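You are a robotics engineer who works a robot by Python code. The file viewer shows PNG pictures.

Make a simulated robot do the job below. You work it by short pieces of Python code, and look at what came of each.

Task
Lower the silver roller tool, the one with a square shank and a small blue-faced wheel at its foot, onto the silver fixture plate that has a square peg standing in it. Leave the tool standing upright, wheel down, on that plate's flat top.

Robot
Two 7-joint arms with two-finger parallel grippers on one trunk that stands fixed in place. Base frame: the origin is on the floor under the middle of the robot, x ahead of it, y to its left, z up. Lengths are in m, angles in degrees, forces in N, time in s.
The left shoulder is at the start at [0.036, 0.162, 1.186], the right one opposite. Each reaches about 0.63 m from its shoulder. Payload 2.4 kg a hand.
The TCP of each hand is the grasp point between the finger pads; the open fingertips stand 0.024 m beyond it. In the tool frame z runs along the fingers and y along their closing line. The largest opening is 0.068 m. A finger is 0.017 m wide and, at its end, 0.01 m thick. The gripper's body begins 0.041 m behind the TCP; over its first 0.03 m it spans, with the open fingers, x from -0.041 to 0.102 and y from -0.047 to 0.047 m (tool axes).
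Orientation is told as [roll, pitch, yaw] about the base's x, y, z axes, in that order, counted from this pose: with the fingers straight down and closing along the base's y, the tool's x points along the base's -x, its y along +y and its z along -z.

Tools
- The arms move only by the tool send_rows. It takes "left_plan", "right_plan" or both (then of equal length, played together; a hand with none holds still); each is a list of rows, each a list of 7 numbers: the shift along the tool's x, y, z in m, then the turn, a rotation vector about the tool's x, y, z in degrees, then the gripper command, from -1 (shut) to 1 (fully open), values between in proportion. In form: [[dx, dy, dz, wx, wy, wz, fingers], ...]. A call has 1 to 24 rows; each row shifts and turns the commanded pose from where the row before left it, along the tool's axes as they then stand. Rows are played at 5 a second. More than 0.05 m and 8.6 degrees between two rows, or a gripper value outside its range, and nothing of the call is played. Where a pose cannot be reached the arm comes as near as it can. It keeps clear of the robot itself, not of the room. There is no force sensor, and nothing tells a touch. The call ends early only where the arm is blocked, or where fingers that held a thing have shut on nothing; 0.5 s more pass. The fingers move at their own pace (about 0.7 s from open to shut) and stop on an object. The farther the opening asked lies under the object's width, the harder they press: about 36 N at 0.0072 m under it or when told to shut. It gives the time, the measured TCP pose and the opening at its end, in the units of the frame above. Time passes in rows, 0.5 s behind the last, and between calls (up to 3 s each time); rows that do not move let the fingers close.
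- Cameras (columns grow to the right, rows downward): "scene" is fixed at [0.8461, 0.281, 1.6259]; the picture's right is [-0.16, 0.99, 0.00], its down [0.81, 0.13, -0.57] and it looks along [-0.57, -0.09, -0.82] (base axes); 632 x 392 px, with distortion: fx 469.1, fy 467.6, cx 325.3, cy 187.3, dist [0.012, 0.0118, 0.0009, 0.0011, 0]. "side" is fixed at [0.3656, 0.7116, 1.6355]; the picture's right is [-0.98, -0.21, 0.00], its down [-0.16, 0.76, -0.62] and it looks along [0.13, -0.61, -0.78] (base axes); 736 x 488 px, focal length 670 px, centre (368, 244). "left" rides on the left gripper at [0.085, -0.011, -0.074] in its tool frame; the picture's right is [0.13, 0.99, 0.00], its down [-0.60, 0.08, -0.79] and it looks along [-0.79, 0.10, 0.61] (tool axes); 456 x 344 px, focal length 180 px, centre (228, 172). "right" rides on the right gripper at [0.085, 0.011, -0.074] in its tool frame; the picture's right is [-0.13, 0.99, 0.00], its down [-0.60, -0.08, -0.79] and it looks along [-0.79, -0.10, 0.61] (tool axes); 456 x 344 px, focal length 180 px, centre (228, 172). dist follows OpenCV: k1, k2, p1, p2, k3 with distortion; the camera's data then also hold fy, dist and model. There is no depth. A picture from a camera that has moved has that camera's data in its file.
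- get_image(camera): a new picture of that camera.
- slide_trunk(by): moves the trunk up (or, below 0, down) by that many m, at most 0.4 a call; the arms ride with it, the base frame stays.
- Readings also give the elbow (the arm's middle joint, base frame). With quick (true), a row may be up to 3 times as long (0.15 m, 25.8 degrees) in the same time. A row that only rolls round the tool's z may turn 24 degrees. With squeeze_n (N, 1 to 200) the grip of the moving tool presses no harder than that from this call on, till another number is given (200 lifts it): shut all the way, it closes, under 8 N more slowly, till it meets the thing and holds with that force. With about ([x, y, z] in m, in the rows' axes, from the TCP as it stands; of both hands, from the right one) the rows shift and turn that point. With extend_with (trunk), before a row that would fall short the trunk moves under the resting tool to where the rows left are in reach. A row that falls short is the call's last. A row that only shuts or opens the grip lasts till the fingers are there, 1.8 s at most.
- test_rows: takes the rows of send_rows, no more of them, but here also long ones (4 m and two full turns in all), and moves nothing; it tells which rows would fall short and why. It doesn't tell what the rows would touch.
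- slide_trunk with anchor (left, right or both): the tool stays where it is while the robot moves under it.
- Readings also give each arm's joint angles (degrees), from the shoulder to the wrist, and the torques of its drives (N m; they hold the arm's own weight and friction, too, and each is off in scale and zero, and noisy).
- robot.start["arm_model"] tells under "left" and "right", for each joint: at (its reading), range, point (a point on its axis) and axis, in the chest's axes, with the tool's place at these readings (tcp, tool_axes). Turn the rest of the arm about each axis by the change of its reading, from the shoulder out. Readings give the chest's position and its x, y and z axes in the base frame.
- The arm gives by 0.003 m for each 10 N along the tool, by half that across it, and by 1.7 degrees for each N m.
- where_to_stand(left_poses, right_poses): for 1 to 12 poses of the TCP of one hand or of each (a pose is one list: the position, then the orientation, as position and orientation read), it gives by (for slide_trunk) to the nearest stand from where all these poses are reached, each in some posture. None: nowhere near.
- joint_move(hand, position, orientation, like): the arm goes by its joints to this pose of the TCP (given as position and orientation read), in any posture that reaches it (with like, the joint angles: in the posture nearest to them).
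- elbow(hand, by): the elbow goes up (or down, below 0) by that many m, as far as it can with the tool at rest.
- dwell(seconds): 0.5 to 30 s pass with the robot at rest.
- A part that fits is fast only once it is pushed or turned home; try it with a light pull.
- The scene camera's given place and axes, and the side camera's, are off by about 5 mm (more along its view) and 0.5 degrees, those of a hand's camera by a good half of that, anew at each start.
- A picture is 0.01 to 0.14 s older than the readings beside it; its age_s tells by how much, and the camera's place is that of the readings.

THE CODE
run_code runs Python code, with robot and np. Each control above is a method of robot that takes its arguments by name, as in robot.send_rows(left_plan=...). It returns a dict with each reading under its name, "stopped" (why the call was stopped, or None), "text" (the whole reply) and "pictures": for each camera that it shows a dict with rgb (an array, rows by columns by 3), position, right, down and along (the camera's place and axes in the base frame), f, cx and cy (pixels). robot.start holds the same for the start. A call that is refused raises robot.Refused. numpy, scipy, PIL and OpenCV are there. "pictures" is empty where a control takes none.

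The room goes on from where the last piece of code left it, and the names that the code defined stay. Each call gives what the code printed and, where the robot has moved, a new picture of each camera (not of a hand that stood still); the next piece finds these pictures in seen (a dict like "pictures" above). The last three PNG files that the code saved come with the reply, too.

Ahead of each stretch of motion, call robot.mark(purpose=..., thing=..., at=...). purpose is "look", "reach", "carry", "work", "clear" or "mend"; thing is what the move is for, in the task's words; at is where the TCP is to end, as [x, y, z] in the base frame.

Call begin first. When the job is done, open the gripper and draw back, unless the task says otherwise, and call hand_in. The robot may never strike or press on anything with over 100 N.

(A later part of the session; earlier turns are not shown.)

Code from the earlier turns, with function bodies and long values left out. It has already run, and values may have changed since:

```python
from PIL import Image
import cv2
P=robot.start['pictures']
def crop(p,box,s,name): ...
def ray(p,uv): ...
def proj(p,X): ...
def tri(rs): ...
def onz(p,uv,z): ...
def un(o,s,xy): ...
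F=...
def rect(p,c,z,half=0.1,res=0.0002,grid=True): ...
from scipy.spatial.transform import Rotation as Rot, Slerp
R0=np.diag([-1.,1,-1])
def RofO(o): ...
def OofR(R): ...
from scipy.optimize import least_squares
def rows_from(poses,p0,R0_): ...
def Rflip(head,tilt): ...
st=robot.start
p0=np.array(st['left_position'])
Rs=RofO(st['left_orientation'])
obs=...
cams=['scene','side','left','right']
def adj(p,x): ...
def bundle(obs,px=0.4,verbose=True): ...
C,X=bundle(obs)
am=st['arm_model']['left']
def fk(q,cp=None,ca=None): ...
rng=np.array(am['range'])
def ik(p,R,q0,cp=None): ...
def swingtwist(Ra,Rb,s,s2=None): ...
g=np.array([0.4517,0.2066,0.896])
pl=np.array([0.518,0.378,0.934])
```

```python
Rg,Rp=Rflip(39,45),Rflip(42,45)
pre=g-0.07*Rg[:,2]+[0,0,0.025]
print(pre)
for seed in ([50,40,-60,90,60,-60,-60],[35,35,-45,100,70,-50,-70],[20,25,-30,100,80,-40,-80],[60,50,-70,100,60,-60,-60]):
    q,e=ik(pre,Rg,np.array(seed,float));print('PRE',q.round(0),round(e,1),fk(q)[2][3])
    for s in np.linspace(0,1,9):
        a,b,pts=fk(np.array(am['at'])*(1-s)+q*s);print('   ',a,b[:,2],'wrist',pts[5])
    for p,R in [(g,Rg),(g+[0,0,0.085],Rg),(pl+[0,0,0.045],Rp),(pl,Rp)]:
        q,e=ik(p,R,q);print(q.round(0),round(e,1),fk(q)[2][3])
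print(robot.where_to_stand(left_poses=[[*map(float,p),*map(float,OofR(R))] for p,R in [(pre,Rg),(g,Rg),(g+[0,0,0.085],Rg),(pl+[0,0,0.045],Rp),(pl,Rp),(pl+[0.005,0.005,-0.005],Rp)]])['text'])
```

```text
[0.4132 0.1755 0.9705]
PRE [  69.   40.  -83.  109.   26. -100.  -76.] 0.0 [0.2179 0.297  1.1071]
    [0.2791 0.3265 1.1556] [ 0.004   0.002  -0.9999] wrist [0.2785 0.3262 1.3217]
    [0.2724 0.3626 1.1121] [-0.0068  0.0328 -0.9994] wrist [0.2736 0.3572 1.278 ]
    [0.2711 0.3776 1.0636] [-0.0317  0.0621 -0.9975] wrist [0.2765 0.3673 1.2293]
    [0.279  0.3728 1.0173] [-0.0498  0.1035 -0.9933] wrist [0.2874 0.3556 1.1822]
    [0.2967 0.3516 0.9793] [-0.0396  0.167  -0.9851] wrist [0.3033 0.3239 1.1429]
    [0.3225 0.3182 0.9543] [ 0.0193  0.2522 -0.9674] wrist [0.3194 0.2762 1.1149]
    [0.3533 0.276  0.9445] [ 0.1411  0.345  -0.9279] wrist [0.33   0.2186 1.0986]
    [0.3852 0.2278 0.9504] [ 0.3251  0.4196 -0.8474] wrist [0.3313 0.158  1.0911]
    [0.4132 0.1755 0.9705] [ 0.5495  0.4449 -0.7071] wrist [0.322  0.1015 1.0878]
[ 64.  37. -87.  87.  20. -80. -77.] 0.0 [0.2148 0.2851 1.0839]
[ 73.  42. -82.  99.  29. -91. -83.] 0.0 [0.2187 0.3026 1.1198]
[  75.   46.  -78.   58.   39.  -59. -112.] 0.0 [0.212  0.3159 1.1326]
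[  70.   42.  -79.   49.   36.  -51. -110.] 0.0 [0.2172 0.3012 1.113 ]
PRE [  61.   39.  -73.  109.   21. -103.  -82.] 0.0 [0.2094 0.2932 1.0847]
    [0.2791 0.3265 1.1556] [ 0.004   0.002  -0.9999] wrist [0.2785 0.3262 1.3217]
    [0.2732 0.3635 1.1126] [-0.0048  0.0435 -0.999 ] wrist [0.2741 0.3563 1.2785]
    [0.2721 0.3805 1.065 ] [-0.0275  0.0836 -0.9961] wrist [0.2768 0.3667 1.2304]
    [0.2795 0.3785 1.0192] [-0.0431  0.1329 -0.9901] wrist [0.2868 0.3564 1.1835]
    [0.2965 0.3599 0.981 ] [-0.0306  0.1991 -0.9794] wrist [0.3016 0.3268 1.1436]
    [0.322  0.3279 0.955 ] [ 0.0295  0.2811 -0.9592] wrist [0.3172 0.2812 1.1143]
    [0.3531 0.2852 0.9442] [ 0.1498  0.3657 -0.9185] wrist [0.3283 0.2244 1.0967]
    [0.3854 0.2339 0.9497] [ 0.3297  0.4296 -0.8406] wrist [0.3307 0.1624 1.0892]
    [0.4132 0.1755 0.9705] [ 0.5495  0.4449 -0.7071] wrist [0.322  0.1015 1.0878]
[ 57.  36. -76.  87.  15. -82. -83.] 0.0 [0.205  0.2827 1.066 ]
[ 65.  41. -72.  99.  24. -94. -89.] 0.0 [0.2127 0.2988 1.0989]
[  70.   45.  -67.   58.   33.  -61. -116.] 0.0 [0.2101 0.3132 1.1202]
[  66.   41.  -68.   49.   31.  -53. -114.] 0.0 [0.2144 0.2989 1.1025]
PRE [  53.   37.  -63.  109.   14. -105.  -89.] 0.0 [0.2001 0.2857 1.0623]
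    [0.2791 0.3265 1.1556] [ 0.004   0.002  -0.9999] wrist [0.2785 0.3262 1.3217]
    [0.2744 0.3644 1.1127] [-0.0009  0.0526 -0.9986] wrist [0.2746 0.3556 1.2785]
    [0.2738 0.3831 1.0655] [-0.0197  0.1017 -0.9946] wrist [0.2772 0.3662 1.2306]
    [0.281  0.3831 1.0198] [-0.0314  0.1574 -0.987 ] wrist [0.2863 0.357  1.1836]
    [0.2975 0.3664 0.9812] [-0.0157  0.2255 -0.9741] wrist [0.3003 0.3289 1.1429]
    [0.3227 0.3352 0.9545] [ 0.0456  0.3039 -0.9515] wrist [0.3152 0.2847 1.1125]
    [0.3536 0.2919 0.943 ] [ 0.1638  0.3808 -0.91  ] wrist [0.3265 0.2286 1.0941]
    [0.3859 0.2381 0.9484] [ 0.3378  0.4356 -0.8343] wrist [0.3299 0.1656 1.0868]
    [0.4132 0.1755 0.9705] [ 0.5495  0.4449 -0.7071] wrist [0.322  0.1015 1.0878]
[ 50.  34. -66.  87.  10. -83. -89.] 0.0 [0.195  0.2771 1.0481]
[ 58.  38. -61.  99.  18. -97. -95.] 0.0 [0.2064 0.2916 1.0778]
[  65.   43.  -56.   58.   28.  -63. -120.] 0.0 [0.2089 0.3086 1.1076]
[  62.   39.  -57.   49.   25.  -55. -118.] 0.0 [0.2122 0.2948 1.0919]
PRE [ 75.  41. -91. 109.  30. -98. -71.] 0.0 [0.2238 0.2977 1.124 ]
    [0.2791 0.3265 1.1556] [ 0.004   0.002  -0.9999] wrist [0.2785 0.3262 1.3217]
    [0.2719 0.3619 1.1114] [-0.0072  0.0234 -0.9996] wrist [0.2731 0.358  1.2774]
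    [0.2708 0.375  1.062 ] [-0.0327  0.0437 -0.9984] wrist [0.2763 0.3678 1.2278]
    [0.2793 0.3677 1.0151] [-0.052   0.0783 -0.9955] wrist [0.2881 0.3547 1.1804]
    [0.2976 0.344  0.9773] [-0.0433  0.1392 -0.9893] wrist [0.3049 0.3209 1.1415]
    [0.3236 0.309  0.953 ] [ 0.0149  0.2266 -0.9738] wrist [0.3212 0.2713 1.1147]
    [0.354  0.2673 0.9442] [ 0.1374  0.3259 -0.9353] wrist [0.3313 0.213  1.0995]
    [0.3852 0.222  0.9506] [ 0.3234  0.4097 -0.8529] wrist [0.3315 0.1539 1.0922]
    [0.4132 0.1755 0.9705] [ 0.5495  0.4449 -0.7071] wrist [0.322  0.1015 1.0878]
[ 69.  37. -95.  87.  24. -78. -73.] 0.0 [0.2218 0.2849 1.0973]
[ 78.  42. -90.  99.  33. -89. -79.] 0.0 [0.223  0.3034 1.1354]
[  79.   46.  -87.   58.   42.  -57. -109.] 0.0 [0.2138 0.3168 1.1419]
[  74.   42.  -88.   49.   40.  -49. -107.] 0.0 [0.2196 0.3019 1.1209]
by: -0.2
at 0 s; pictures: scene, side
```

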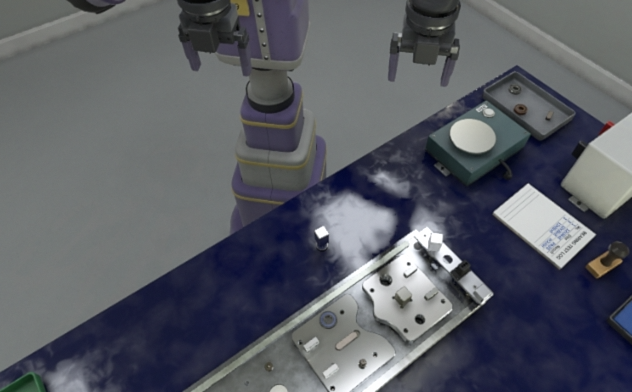

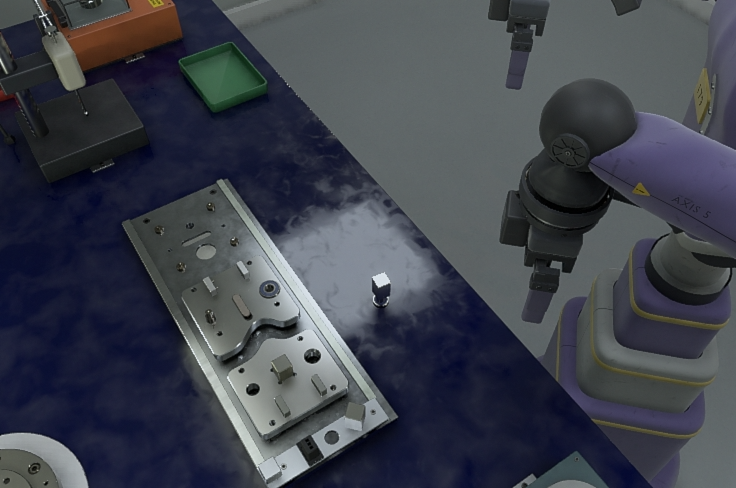

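```python
h=np.array([np.cos(np.radians(39)),np.sin(np.radians(39)),0])
pre=g-0.012*h+[0,0,0.075]
def W(p,R): return [*map(float,p),*map(float,OofR(R))]
for p,R in [(pre,Rg),(g,Rg),(g+[0,0,0.085],Rg),(pl+[0,0,0.045],Rp),(pl,Rp),(pl+[0.005,0.005,-0.005],Rp)]:
    print(p,robot.where_to_stand(left_poses=[W(p,R)])['text'])
q,e=ik(pre,Rg,np.array([61,39,-73,109,21,-103,-82.]));print(q)
for s in np.linspace(0,1,17):
    a,b,pts=fk(np.array(am['at'])*(1-s)+q*s);print('   ',a,b[:,2],'wrist',pts[5],np.linalg.norm(pts[5]-[0.326,0.075,1.148]).round(3))
S=adj(P['scene'],C[0]);D=adj(P['side'],C[1])
for uv in [(513,70),(430,140),(470,120),(530,135),(465,175),(325,178),(245,228)]: print(uv,onz(S,uv,0.854),onz(S,uv,0.9))
Image.fromarray(rect(S,(0.5,0.3),0.854,half=0.45,res=0.001,grid=False)).save('a.png')
Image.fromarray(rect(D,(0.5,0.3),0.854,half=0.45,res=0.001,grid=False)).save('b.png')
```

```text
[0.4424 0.199  0.971 ] by: 0.0
[0.4517 0.2066 0.896 ] by: 0.0
[0.4517 0.2066 0.981 ] by: 0.0
[0.518 0.378 0.979] by: -0.1
[0.518 0.378 0.934] by: -0.2
[0.523 0.383 0.929] by: -0.2
[ 62.971   40.1976 -71.9514 101.2219  22.0261 -95.422  -87.0257]
    [0.2791 0.3265 1.1556] [ 0.004   0.002  -0.9999] wrist [0.2785 0.3262 1.3217] 0.309
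    [0.278  0.3483 1.1367] [ 0.0154  0.0187 -0.9996] wrist [0.2755 0.3452 1.3026] 0.315
    [0.2773 0.3656 1.1155] [ 0.0195  0.0351 -0.9991] wrist [0.2741 0.3598 1.2814] 0.319
    [0.2775 0.3782 1.0928] [ 0.0185  0.0517 -0.9984] wrist [0.2745 0.3696 1.2586] 0.319
    [0.2794 0.3859 1.0695] [ 0.0148  0.0694 -0.9974] wrist [0.2771 0.3744 1.2351] 0.316
    [0.2834 0.389  1.0462] [ 0.0108  0.0895 -0.9959] wrist [0.2817 0.3741 1.2115] 0.309
    [0.2896 0.3876 1.0238] [ 0.0089  0.1129 -0.9935] wrist [0.2882 0.3688 1.1887] 0.299
    [0.2981 0.382  1.003 ] [ 0.0118  0.1407 -0.9899] wrist [0.2963 0.3586 1.1674] 0.286
    [0.3091 0.3726 0.9847] [ 0.022   0.1732 -0.9846] wrist [0.3055 0.3438 1.1481] 0.27
    [0.3222 0.3598 0.9693] [ 0.042   0.2105 -0.9766] wrist [0.3153 0.3248 1.1314] 0.251
    [0.3373 0.3439 0.9573] [ 0.074   0.2516 -0.9649] wrist [0.3251 0.3021 1.1175] 0.229
    [0.3539 0.3253 0.9492] [ 0.1196  0.2949 -0.9479] wrist [0.3342 0.2762 1.1066] 0.206
    [0.3717 0.3042 0.9452] [ 0.1799  0.3382 -0.9237] wrist [0.3419 0.248  1.0985] 0.181
    [0.3901 0.2809 0.9454] [ 0.2548  0.3784 -0.8898] wrist [0.3479 0.218  1.0931] 0.155
    [0.4085 0.2555 0.9498] [ 0.3434  0.4121 -0.8439] wrist [0.3516 0.187  1.0899] 0.129
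    [0.4262 0.2282 0.9584] [ 0.4429  0.4355 -0.7837] wrist [0.3527 0.1558 1.0885] 0.104
    [0.4424 0.199  0.971 ] [ 0.5495  0.445  -0.7071] wrist [0.3512 0.125  1.0883] 0.082
(513, 70) [-0.0915  0.5836  0.854 ] [-0.0354  0.5654  0.9   ]
(430, 140) [0.1616 0.3944 0.854 ] [0.2025 0.3875 0.9   ]
(470, 120) [0.0896 0.4796 0.854 ] [0.1348 0.4677 0.9   ]
(530, 135) [0.1147 0.6057 0.854 ] [0.1585 0.5862 0.9   ]
(465, 175) [0.2449 0.4672 0.854 ] [0.2809 0.456  0.9   ]
(325, 178) [0.2959 0.1878 0.854 ] [0.3289 0.1932 0.9   ]
(245, 228) [0.4345 0.057  0.854 ] [0.4592 0.0703 0.9   ]
at 0 s; pictures: scene, side, a.png, b.png
```

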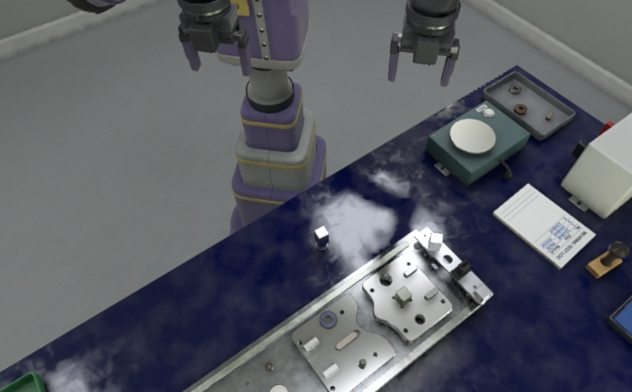

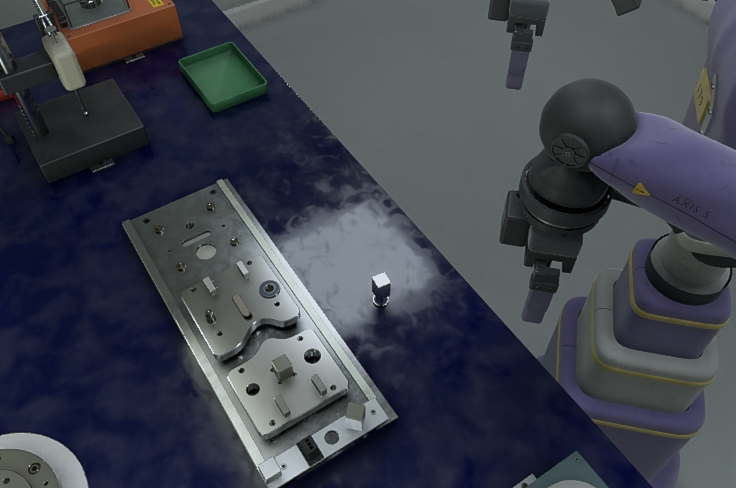

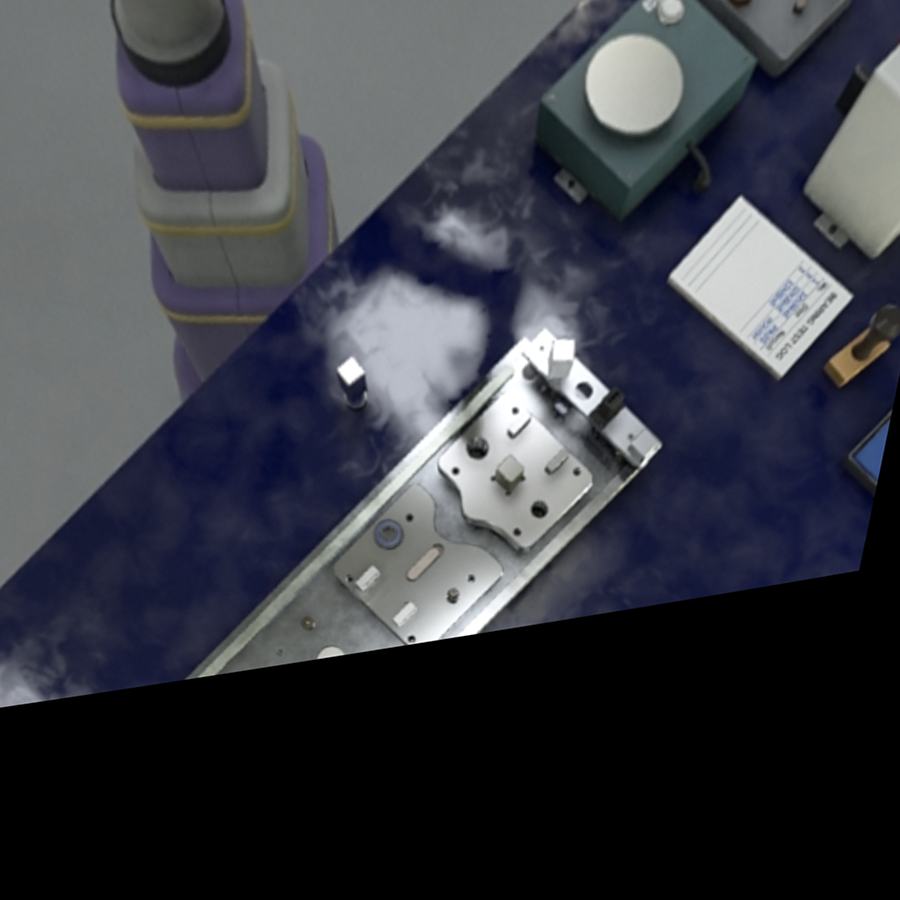

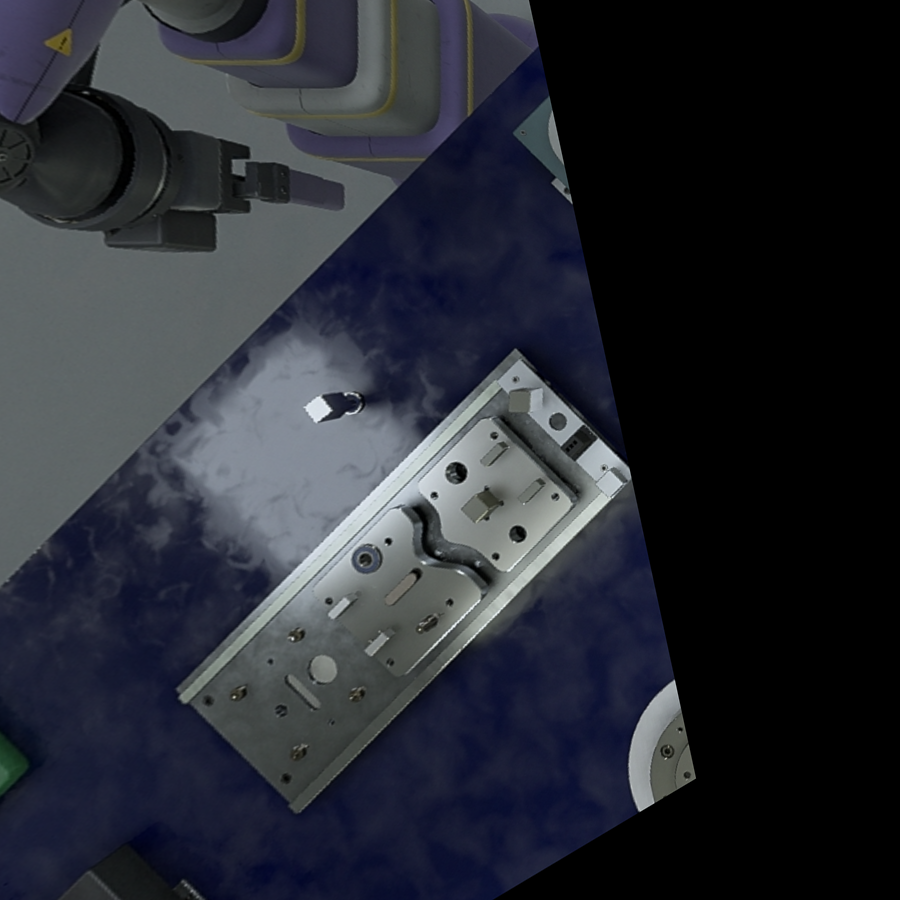

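```python
pre=g-0.012*h+[0,0,0.08]
robot.mark(purpose='reach',thing='silver roller tool',at=[float(v) for v in g])
r=robot.joint_move(hand='left',position=[float(v) for v in pre],orientation=[float(v) for v in OofR(Rg)],like=[63,40,-72,101,22,-95,-87])
print(r['text'])
r1=r
```

```text
t: 3.0
left_position: [0.4424, 0.1994, 0.9754]
left_orientation: [-0.2, 44.9, -141.2]
left_opening: 0.0682
left_joint angles: [63.2, 40.8, -71.2, 103.9, 22.4, -97.8, -86.9]
left_joint torques: [7.42, 0.3, 4.02, 0.15, -0.61, -0.04, 0.03]
left_elbow: [0.2112, 0.2993, 1.0918]
right_position: [0.3254, 0.0342, 1.1723]
right_orientation: [-0.1, 0.1, 0.0]
right_opening: 0.0681
right_joint angles: [105.3, 5.2, -67.1, 83.6, -80.3, 114.7, -97.2]
right_joint torques: [8.52, 0.56, 2.26, -0.81, 0.0, -0.02, 0.0]
right_elbow: [0.2689, -0.1602, 1.2427]
trunk travel left (down, up): [-0.4, 0.45]
chest position: [0.0208, 0.0008, 1.1858]
chest axes: [[0.9976, -0.0001, -0.0686], [0.0, 1.0, -0.0013], [0.0686, 0.0013, 0.9976]]
at 3 s; pictures: scene, left, side
```

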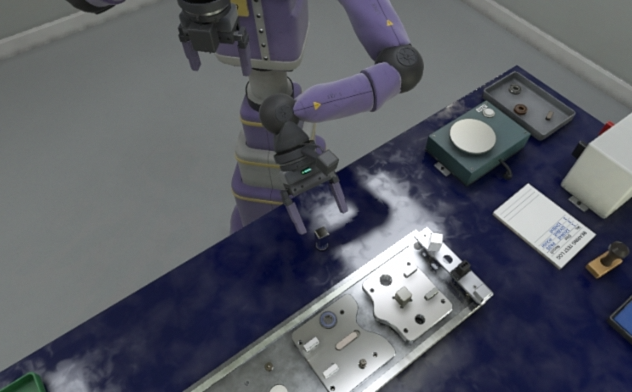

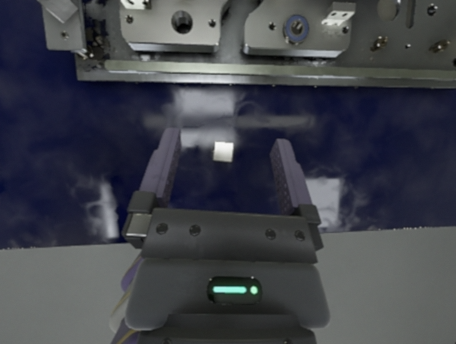

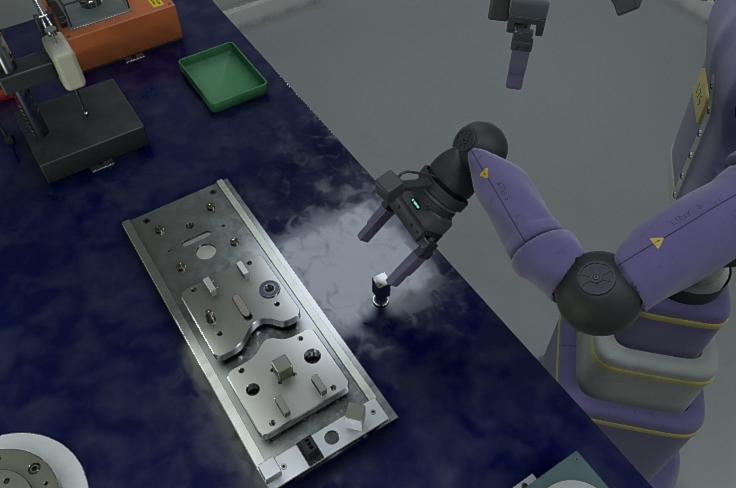

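```python
P1=dict(seen)
print({a:b for a,b in P1['left'].items() if a!='rgb'})
crop(P1['left'],(40,0,250,95),6,'a.png')
crop(P1['left'],(235,0,456,95),6,'b.png')
crop(P1['left'],(150,115,310,195),8,'c.png')
L=adj(P1['left'],C[2])
for k in X: print(k,proj(L,X[k]))
```

```text
{'position': array([0.4427, 0.2123, 1.0886]), 'right': array([ 0.6944, -0.714 ,  0.0889]), 'down': array([-0.7187, -0.6824,  0.1332]), 'along': array([-0.0343, -0.1563, -0.9871]), 'f': 180.1, 'cx': 228.0, 'cy': 172.0, 'age_s': 0.043}
H1 [178.1972  14.1703]
H2 [173.2438 -84.3894]
brg [293.7517  22.0672]
corner [72.964  73.7686]
h1 [209.0606  15.6223]
h2 [124.6528  11.7063]
h3 [115.2283 -91.8924]
h4 [206.1165 -82.9608]
k1 [129.2921 -13.4394]
k2 [123.1076 -78.5562]
o1 [269.75  18.64]
o2 [270.9205 -76.2796]
o3 [342.6821  23.2528]
peg [170.8828 -57.4449]
peg2 [ 23.3424 -32.7837]
tooltop [221.3976 145.7249]
wheel [219.3551 146.2519]
at 3 s; pictures: a.png, b.png, c.png
```

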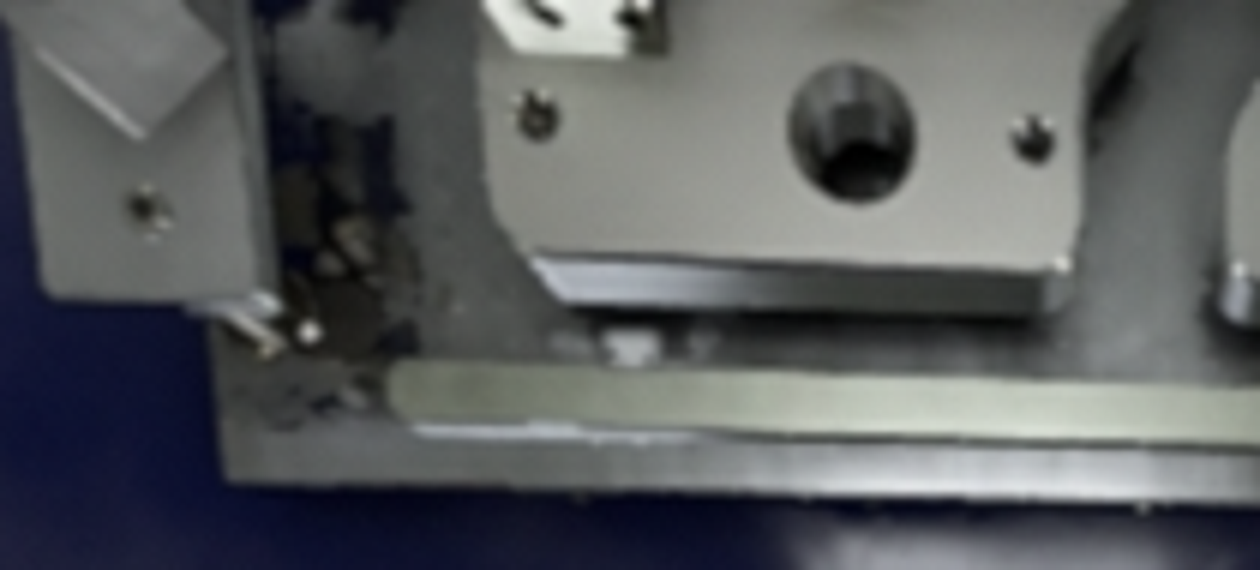

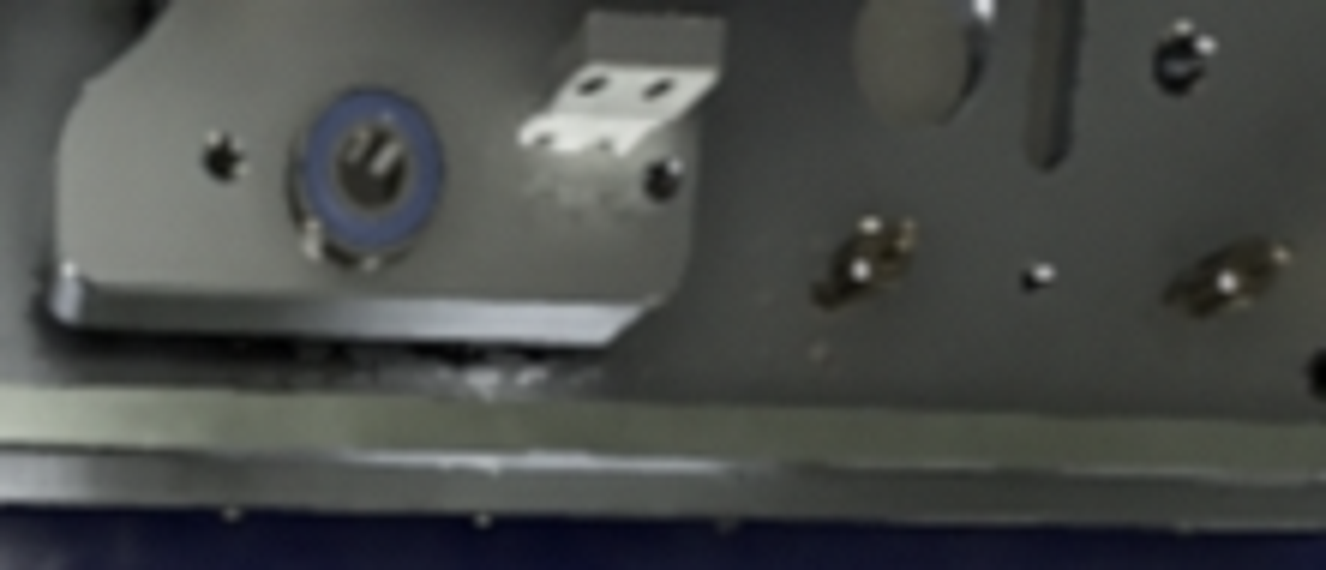

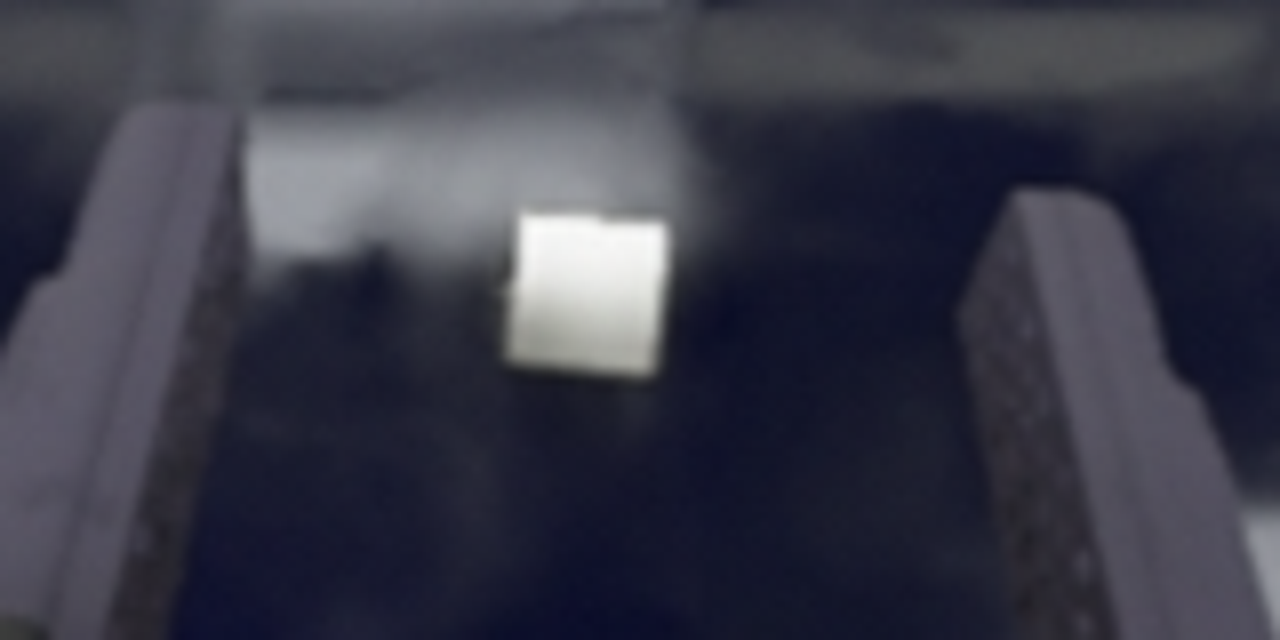

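```python
obs1=list(obs)
for k,c in {'H1':(852,133),'h2':(537,114),'h1':(1032,138),'corner':(226,483)}.items(): obs1.append((k,'left',P1['left'],un((40,0),6,c)))
for k,c in {'brg':(372,169),'o1':(224,157),'o3':(662,178)}.items(): obs1.append((k,'left',P1['left'],un((235,0),6,c)))
tc=[(519,209),(670,222),(658,379),(504,364)]
obs1.append(('tooltop','left',P1['left'],un((150,115),8,np.mean(tc,0))))
C,X=bundle(obs1)
L=adj(P1['left'],C[2])
Q=np.array([onz(L,un((150,115),8,c),X['tooltop'][2]) for c in tc]);print(Q.mean(0))
for i in range(4):
    d=Q[(i+1)%4]-Q[i];print(np.linalg.norm(d),np.degrees(np.arctan2(d[1],d[0]))%90)
pc=np.array(r1['left_position']);Rc=RofO(r1['left_orientation'])
def overlay(p,pa,box,s,pts,name,segs=()):
    im=np.array(Image.fromarray(p['rgb']).crop(box).resize(((box[2]-box[0])*s,(box[3]-box[1])*s),Image.BICUBIC))
    f=lambda Xw:tuple(int(round(v)) for v in (proj(pa,Xw)-box[:2]+.5)*s-.5)
    for Xw in pts: cv2.circle(im,f(Xw),2,(255,0,0),-1)
    for a,b in segs: cv2.line(im,f(a),f(b),(0,255,0),1)
    Image.fromarray(im).save(name)
tips=[pc+Rc@[x,y,0.024] for x in(-.0085,.0085) for y in (-.0441,-.0341,.0341,.0441)]
overlay(P1['left'],L,(150,115,310,195),8,tips+[X['tooltop']],'a.png')
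overlay(P1['side'],adj(P1['side'],C[1]),(345,200,435,315),9,tips+[X['tooltop']],'b.png')
overlay(P1['scene'],adj(P1['scene'],C[0]),(275,175,365,260),11,tips+[X['tooltop']],'c.png')
```

```text
[[-0.0022  0.0009  0.0031 -0.0004 -0.0065  0.0047]
 [ 0.0028  0.0011  0.0055 -0.0028  0.0049 -0.0024]
 [-0.0006 -0.0017 -0.0042  0.0002 -0.0019 -0.0014]
 [-0.001   0.0003  0.0006 -0.0013 -0.0027  0.0002]]
H1 [0.5124 0.3217 0.8923] [0.0012 0.0007 0.0023]
H2 [0.5705 0.3804 0.8916] [0.0015 0.001  0.0024]
brg [0.594  0.2373 0.8937] [0.0016 0.0006 0.0023]
corner [0.3947 0.3695 0.8717] [0.0009 0.0009 0.0024]
h1 [0.5337 0.3009 0.8923] [0.0013 0.0007 0.0023]
h2 [0.4773 0.3577 0.8919] [0.0011 0.0008 0.0023]
h3 [0.5351 0.4161 0.8927] [0.0014 0.0011 0.0024]
h4 [0.5921 0.3594 0.8926] [0.0016 0.001  0.0024]
k1 [0.4937 0.3604 0.9023] [0.0012 0.0009 0.0025]
k2 [0.5282 0.3962 0.9019] [0.0013 0.001  0.0024]
o1 [0.5776 0.2568 0.8919] [0.0015 0.0006 0.0023]
o2 [0.6358 0.3154 0.8926] [0.0017 0.0009 0.0024]
o3 [0.6353 0.1997 0.8908] [0.0018 0.0007 0.0024]
peg [0.5408 0.3505 0.9133] [0.0014 0.0009 0.0024]
peg2 [0.4405 0.398  0.9279] [0.001  0.0009 0.0023]
tooltop [0.4489 0.2041 0.9106] [0.001  0.0005 0.0024]
wheel [0.4489 0.2035 0.8622] [0.0012 0.0009 0.0028]
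rms 0.20716701741334703 [('H1', 'left', array([ 0.8, -0.4]))]
[0.4487 0.2043 0.9106]
0.01892807914609184 39.5899821855746
0.019757248538642268 40.041497705878754
0.019586990417279026 38.34563298545578
0.019337707359910642 38.11251993540157
at 3 s; pictures: a.png, b.png, c.png
```

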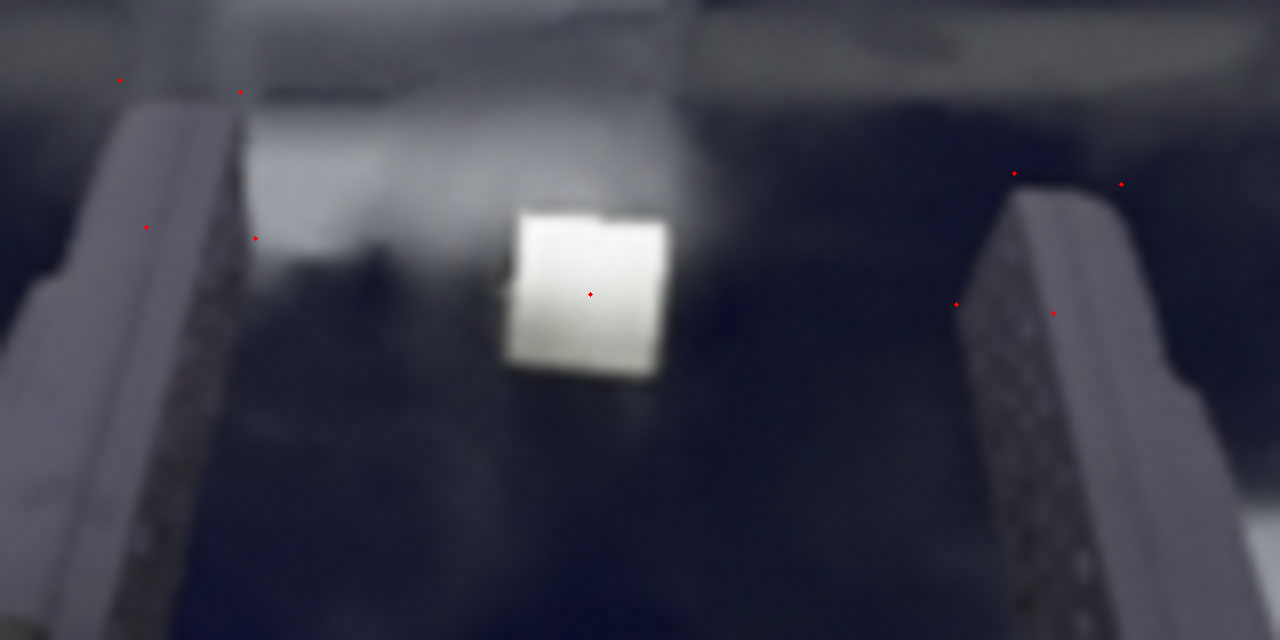

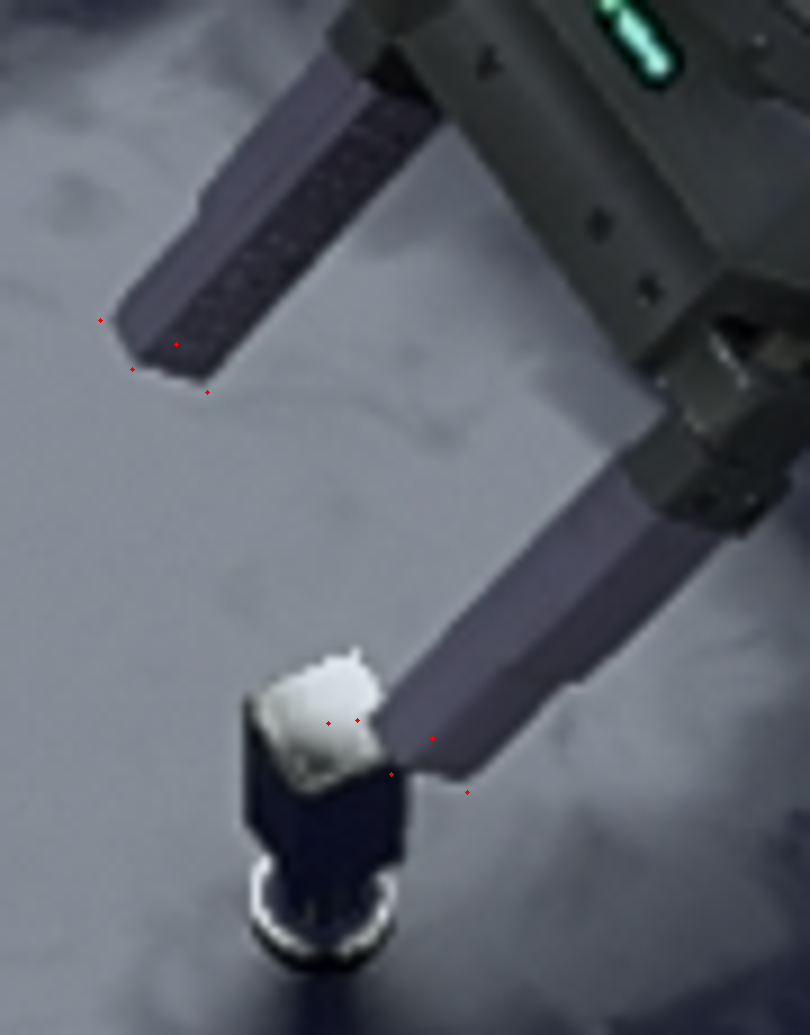

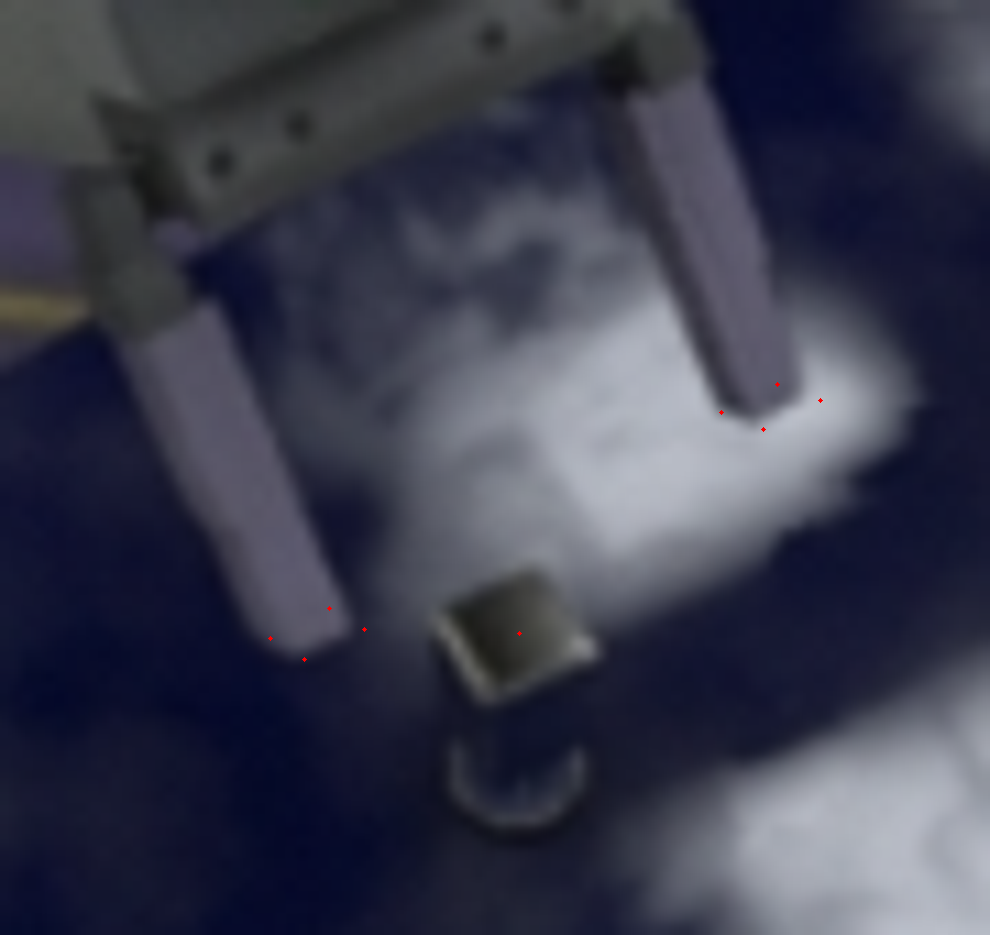

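```python
known=[]
for (x,y),c in {(1,-1):(241,103),(1,1):(1018,186),(-1,1):(958,315),(-1,-1):(252,250)}.items(): known.append((x,y,'left',P1['left'],un((150,115),8,c)))
for (x,y),c in {(1,1):(135,367),(-1,1):(207,385),(1,-1):(364,720)}.items(): known.append((x,y,'side',P1['side'],un((345,200),9,c)))
for (x,y),c in {(1,1):(354,630),(1,-1):(750,424),(-1,-1):(716,405)}.items(): known.append((x,y,'scene',P1['scene'],un((275,175),11,c)))
pk,Rk=pc.copy(),Rc.copy()
def bundle2(obs,px=0.4,verbose=True):
    names=sorted({o[0] for o in obs})
    X0=np.array([tri([ray(o[2],o[3]) for o in obs if o[0]==n])[0] for n in names])
    sig=np.array([[.003,.003,.006,.005,.005,.005]]*2+[[.0017,.0017,.003,.003,.003,.003]]*2)
    def res(v):
        c=v[:24].reshape(4,6);X=v[25:].reshape(-1,3)
        r=[(proj(adj(p,c[cams.index(cn)]),X[names.index(k)])-uv)/px for k,cn,p,uv in obs]
        r+=[(proj(adj(p,c[cams.index(cn)]),pk+Rk@[x*.0085,y*.0341,0.024+v[24]])-uv)/0.6 for x,y,cn,p,uv in known]
        return np.concatenate([np.ravel(r),(c/sig).ravel(),[v[24]/0.0007]])
    s=least_squares(res,np.concatenate([np.zeros(25),X0.ravel()]),x_scale=0.003,loss='soft_l1',f_scale=2.5)
    c=s.x[:24].reshape(4,6);X=dict(zip(names,s.x[25:].reshape(-1,3)))
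    sd=np.sqrt(np.diag(np.linalg.inv(s.jac.T@s.jac)))[25:].reshape(-1,3)
    if verbose:
        print(c,s.x[24])
        for n,e in zip(names,sd):print(n,X[n],e)
        rr=res(s.x)[:2*len(obs)].reshape(-1,2)*px
        print('rms',np.sqrt((rr**2).mean()),[(o[0],o[1],e.round(1)) for o,e in zip(obs,rr) if np.abs(e).max()>0.8])
    return c,X
C,X=bundle2(obs1)
def avg(cam,n=6):
    ps=[robot.get_image(camera=cam)['pictures'][cam] for _ in range(n)]
    p=dict(ps[-1]);p['rgb']=np.mean([q['rgb'] for q in ps],0).round().astype('u1');return p
A1={c:avg(c,4) for c in ('scene','side','left')}
S=adj(A1['scene'],C[0]);D=adj(A1['side'],C[1]);L=adj(A1['left'],C[2])
def hp(im):
    g_=np.log(im.astype('f4').mean(2)+10);return cv2.GaussianBlur(g_,(0,0),1.2)-cv2.GaussianBlur(g_,(0,0),6)
zs=np.arange(0.84,0.872,0.001)
for c in [(0.40,0.30),(0.36,0.35),(0.43,0.27),(0.55,0.13),(0.6,0.08),(0.5,0.19),(0.33,0.39)]:
    out=[]
    for a,b in ((L,D),(L,S),(S,D)):
        n=[np.corrcoef(hp(rect(a,c,z,0.035,0.001,False))[12:-12,12:-12].ravel(),hp(rect(b,c,z,0.035,0.001,False))[12:-12,12:-12].ravel())[0,1] for z in zs]
        out.append((float(zs[np.argmax(n)].round(3)),float(np.max(n).round(2))))
    print(c,out)
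def toolsegs(top,Rz,Hh,ws=0.019,ls=0.032,rw=0.011,tw=0.007):
    sg=[];cs=[np.array([a,b,0])*ws/2 for a,b in ((1,1),(1,-1),(-1,-1),(-1,1))];dz=np.array([0,0,1.])
    for i in range(4):
        sg+=[(cs[i],cs[(i+1)%4]),(cs[i]-ls*dz,cs[(i+1)%4]-ls*dz),(cs[i],cs[i]-ls*dz)]
    for z in (-Hh,-Hh+tw):
        pts=[np.array([rw*np.cos(t),rw*np.sin(t),z]) for t in np.linspace(0,2*np.pi,33)]
        sg+=list(zip(pts[:-1],pts[1:]))
    return [(top+Rz@a,top+Rz@b) for a,b in sg]
Rz=lambda a:Rot.from_euler('z',a,degrees=True).as_matrix()
overlay(A1['side'],D,(355,260,405,320),16,[],'a.png',toolsegs(X['tooltop'],Rz(39),0.055))
overlay(P['scene'],S,(300,215,345,260),18,[],'b.png',toolsegs(X['tooltop'],Rz(39),0.055))
```

```text
[[-0.0011  0.001   0.0051 -0.0007 -0.007   0.0064]
 [ 0.0022  0.0009  0.0064 -0.0033  0.0055 -0.0021]
 [-0.0008 -0.0026 -0.004  -0.0015 -0.0011 -0.0021]
 [-0.0008  0.0003  0.0007 -0.0013 -0.0024  0.0002]] -0.0005467916157710836
H1 [0.5124 0.3219 0.8922] [0.0006 0.0005 0.001 ]
H2 [0.5705 0.3805 0.8916] [0.0009 0.0007 0.0013]
brg [0.5938 0.2377 0.8939] [0.0008 0.0005 0.001 ]
corner [0.3949 0.3695 0.8715] [0.0005 0.0006 0.0011]
h1 [0.5337 0.3011 0.8923] [0.0006 0.0005 0.001 ]
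h2 [0.4774 0.3578 0.8917] [0.0006 0.0006 0.001 ]
h3 [0.5352 0.4161 0.8926] [0.0008 0.0009 0.0014]
h4 [0.5921 0.3595 0.8927] [0.0009 0.0008 0.0014]
k1 [0.4938 0.3605 0.9023] [0.0007 0.0008 0.0014]
k2 [0.5283 0.3962 0.9019] [0.0008 0.0008 0.0014]
o1 [0.5774 0.2571 0.8921] [0.0008 0.0005 0.001 ]
o2 [0.6356 0.3156 0.8928] [0.001  0.0007 0.0014]
o3 [0.6349 0.2002 0.8911] [0.0009 0.0006 0.001 ]
peg [0.5408 0.3506 0.9134] [0.0008 0.0007 0.0013]
peg2 [0.4407 0.398  0.9276] [0.0006 0.0007 0.0012]
tooltop [0.4491 0.2045 0.9106] [0.0005 0.0004 0.0011]
wheel [0.449  0.204  0.8624] [0.0007 0.0008 0.0016]
rms 0.20638586902199688 [('H1', 'left', array([ 0.8, -0.4]))]
(0.4, 0.3) [(0.859, 0.41), (0.863, 0.34), (0.84, 0.05)]
(0.36, 0.35) [(0.859, 0.91), (0.84, -0.04), (0.869, 0.14)]
(0.43, 0.27) [(0.872, 0.13), (0.84, 0.14), (0.84, 0.2)]
(0.55, 0.13) [(0.84, 0.02), (0.86, 0.56), (0.842, 0.15)]
(0.6, 0.08) [(0.86, 0.44), (0.858, 0.96), (0.858, 0.44)]
(0.5, 0.19) [(0.872, 0.03), (0.85, 0.44), (0.84, 0.21)]
(0.33, 0.39) [(0.857, 0.63), (0.856, 0.45), (0.858, 0.66)]
at 3 s; pictures: a.png, b.png
```

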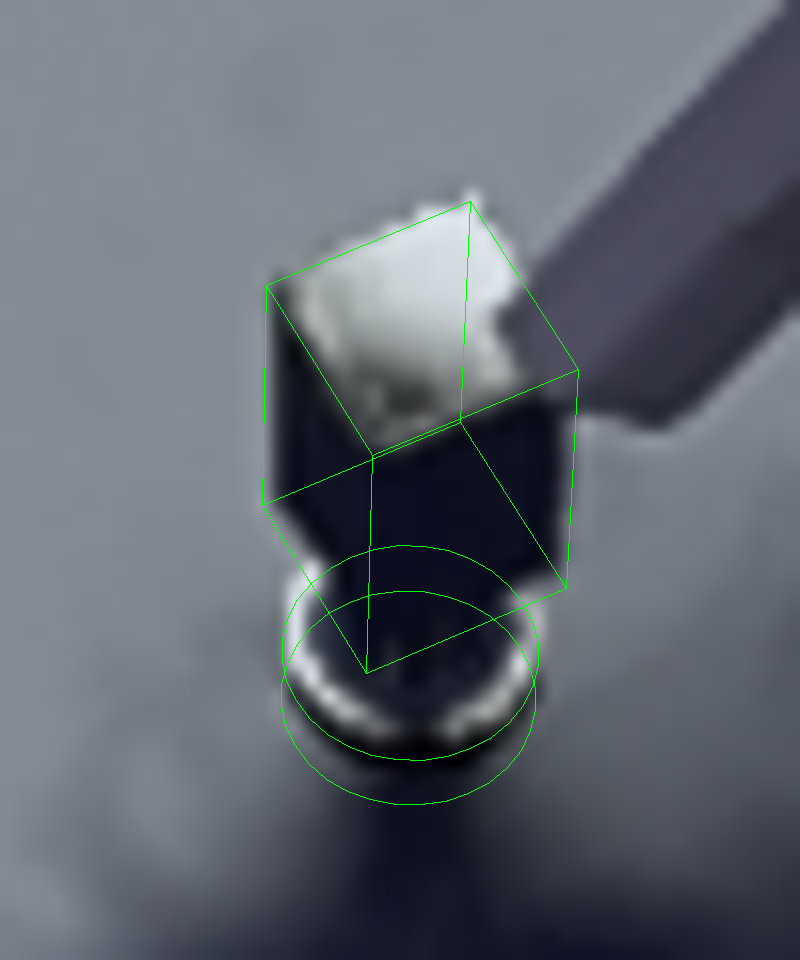

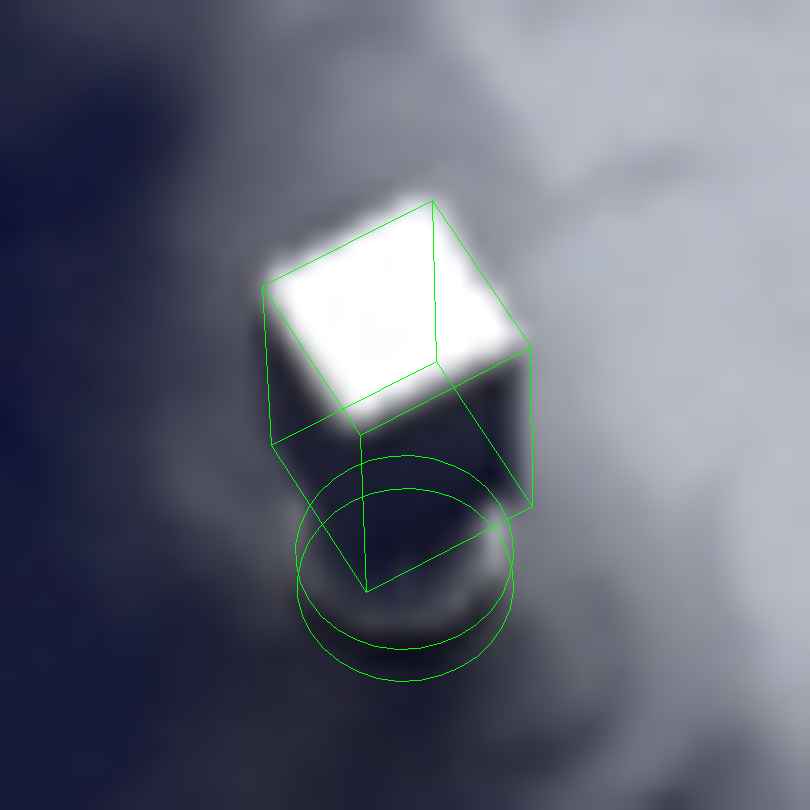

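```python
cmd=[pre.copy(),Rg.copy()]
def play(way,**k):
    r=robot.send_rows(left_plan=rows_from(way,*cmd),**k)
    cmd[0],cmd[1]=np.array(way[-1][0]),way[-1][1]
    print(r['stopped'],'cmd',cmd[0],OofR(cmd[1]))
    for n in ('t','left_position','left_orientation','left_opening','left_joint angles','left_joint torques','chest position'): print(n,r[n])
    return r
ease=lambda s:s*s*(3-2*s)
g=np.array([0.4488,0.2043,0.900])-0.003*h
robot.mark(purpose='reach',thing='silver roller tool',at=[float(v) for v in g])
way=[(pre+(g-pre)*ease(s),Rg,1-0.7*min(1,s*1.5)) for s in np.linspace(0,1,9)[1:]]
pl=np.array([0.5175,0.3735,0.933])
print(robot.test_rows(left_plan=rows_from(way+[(g+[0,0,0.085],Rg,-1),(pl+[0,0,0.045],Rflip(45,45),-1),(pl-[0,0,0.003],Rflip(45,45),-1)],*cmd))['text'])
r2=play(way)
```

```text
every row is in reach
None cmd [0.4465 0.2024 0.9   ] [   0.   45. -141.]
t 5.2
left_position [0.4471, 0.2034, 0.8994]
left_orientation [0.0, 45.0, -140.8]
left_opening 0.0431
left_joint angles [55.8, 37.1, -75.5, 91.7, 14.6, -85.5, -82.4]
left_joint torques [7.45, 0.69, 3.79, 0.88, -0.6, -0.18, 0.01]
chest position [0.0208, 0.0009, 1.1858]
at 5 s; pictures: scene, left, side
```

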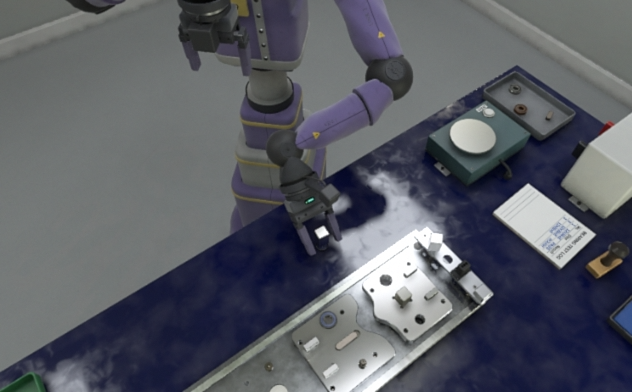

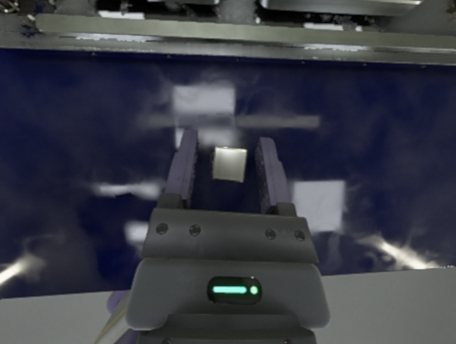

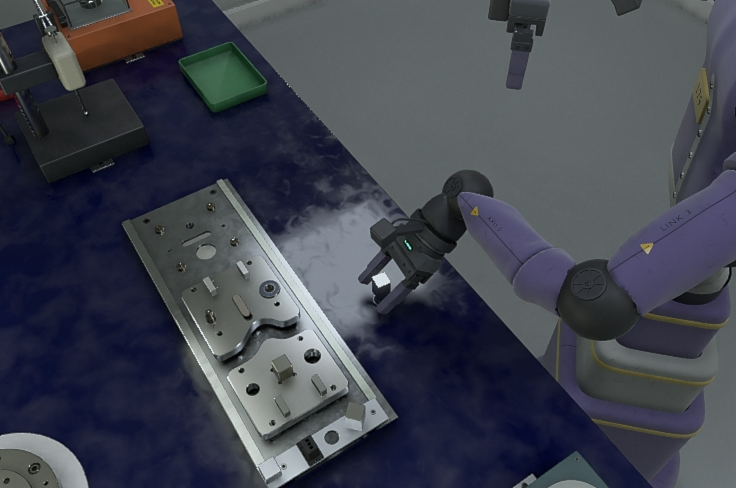

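```python
P2=dict(seen)
pc=np.array(r2['left_position']);Rc=RofO(r2['left_orientation']);w=r2['left_opening']/2
L=adj(P2['left'],C[2])
tips=[pc+Rc@[x,y,0.0235] for x in(-.0085,.0085) for y in (-w,w)]
overlay(P2['left'],L,(160,115,300,215),8,tips,'a.png',toolsegs(X['tooltop'],Rz(39),0.052)[:12:3])
print(Rc.T@(X['tooltop']-pc))
crop(P2['side'],(345,240,425,325),10,'b.png')
```

```text
[ 0.0095  0.0004 -0.0063]
at 5 s; pictures: a.png, b.png
```

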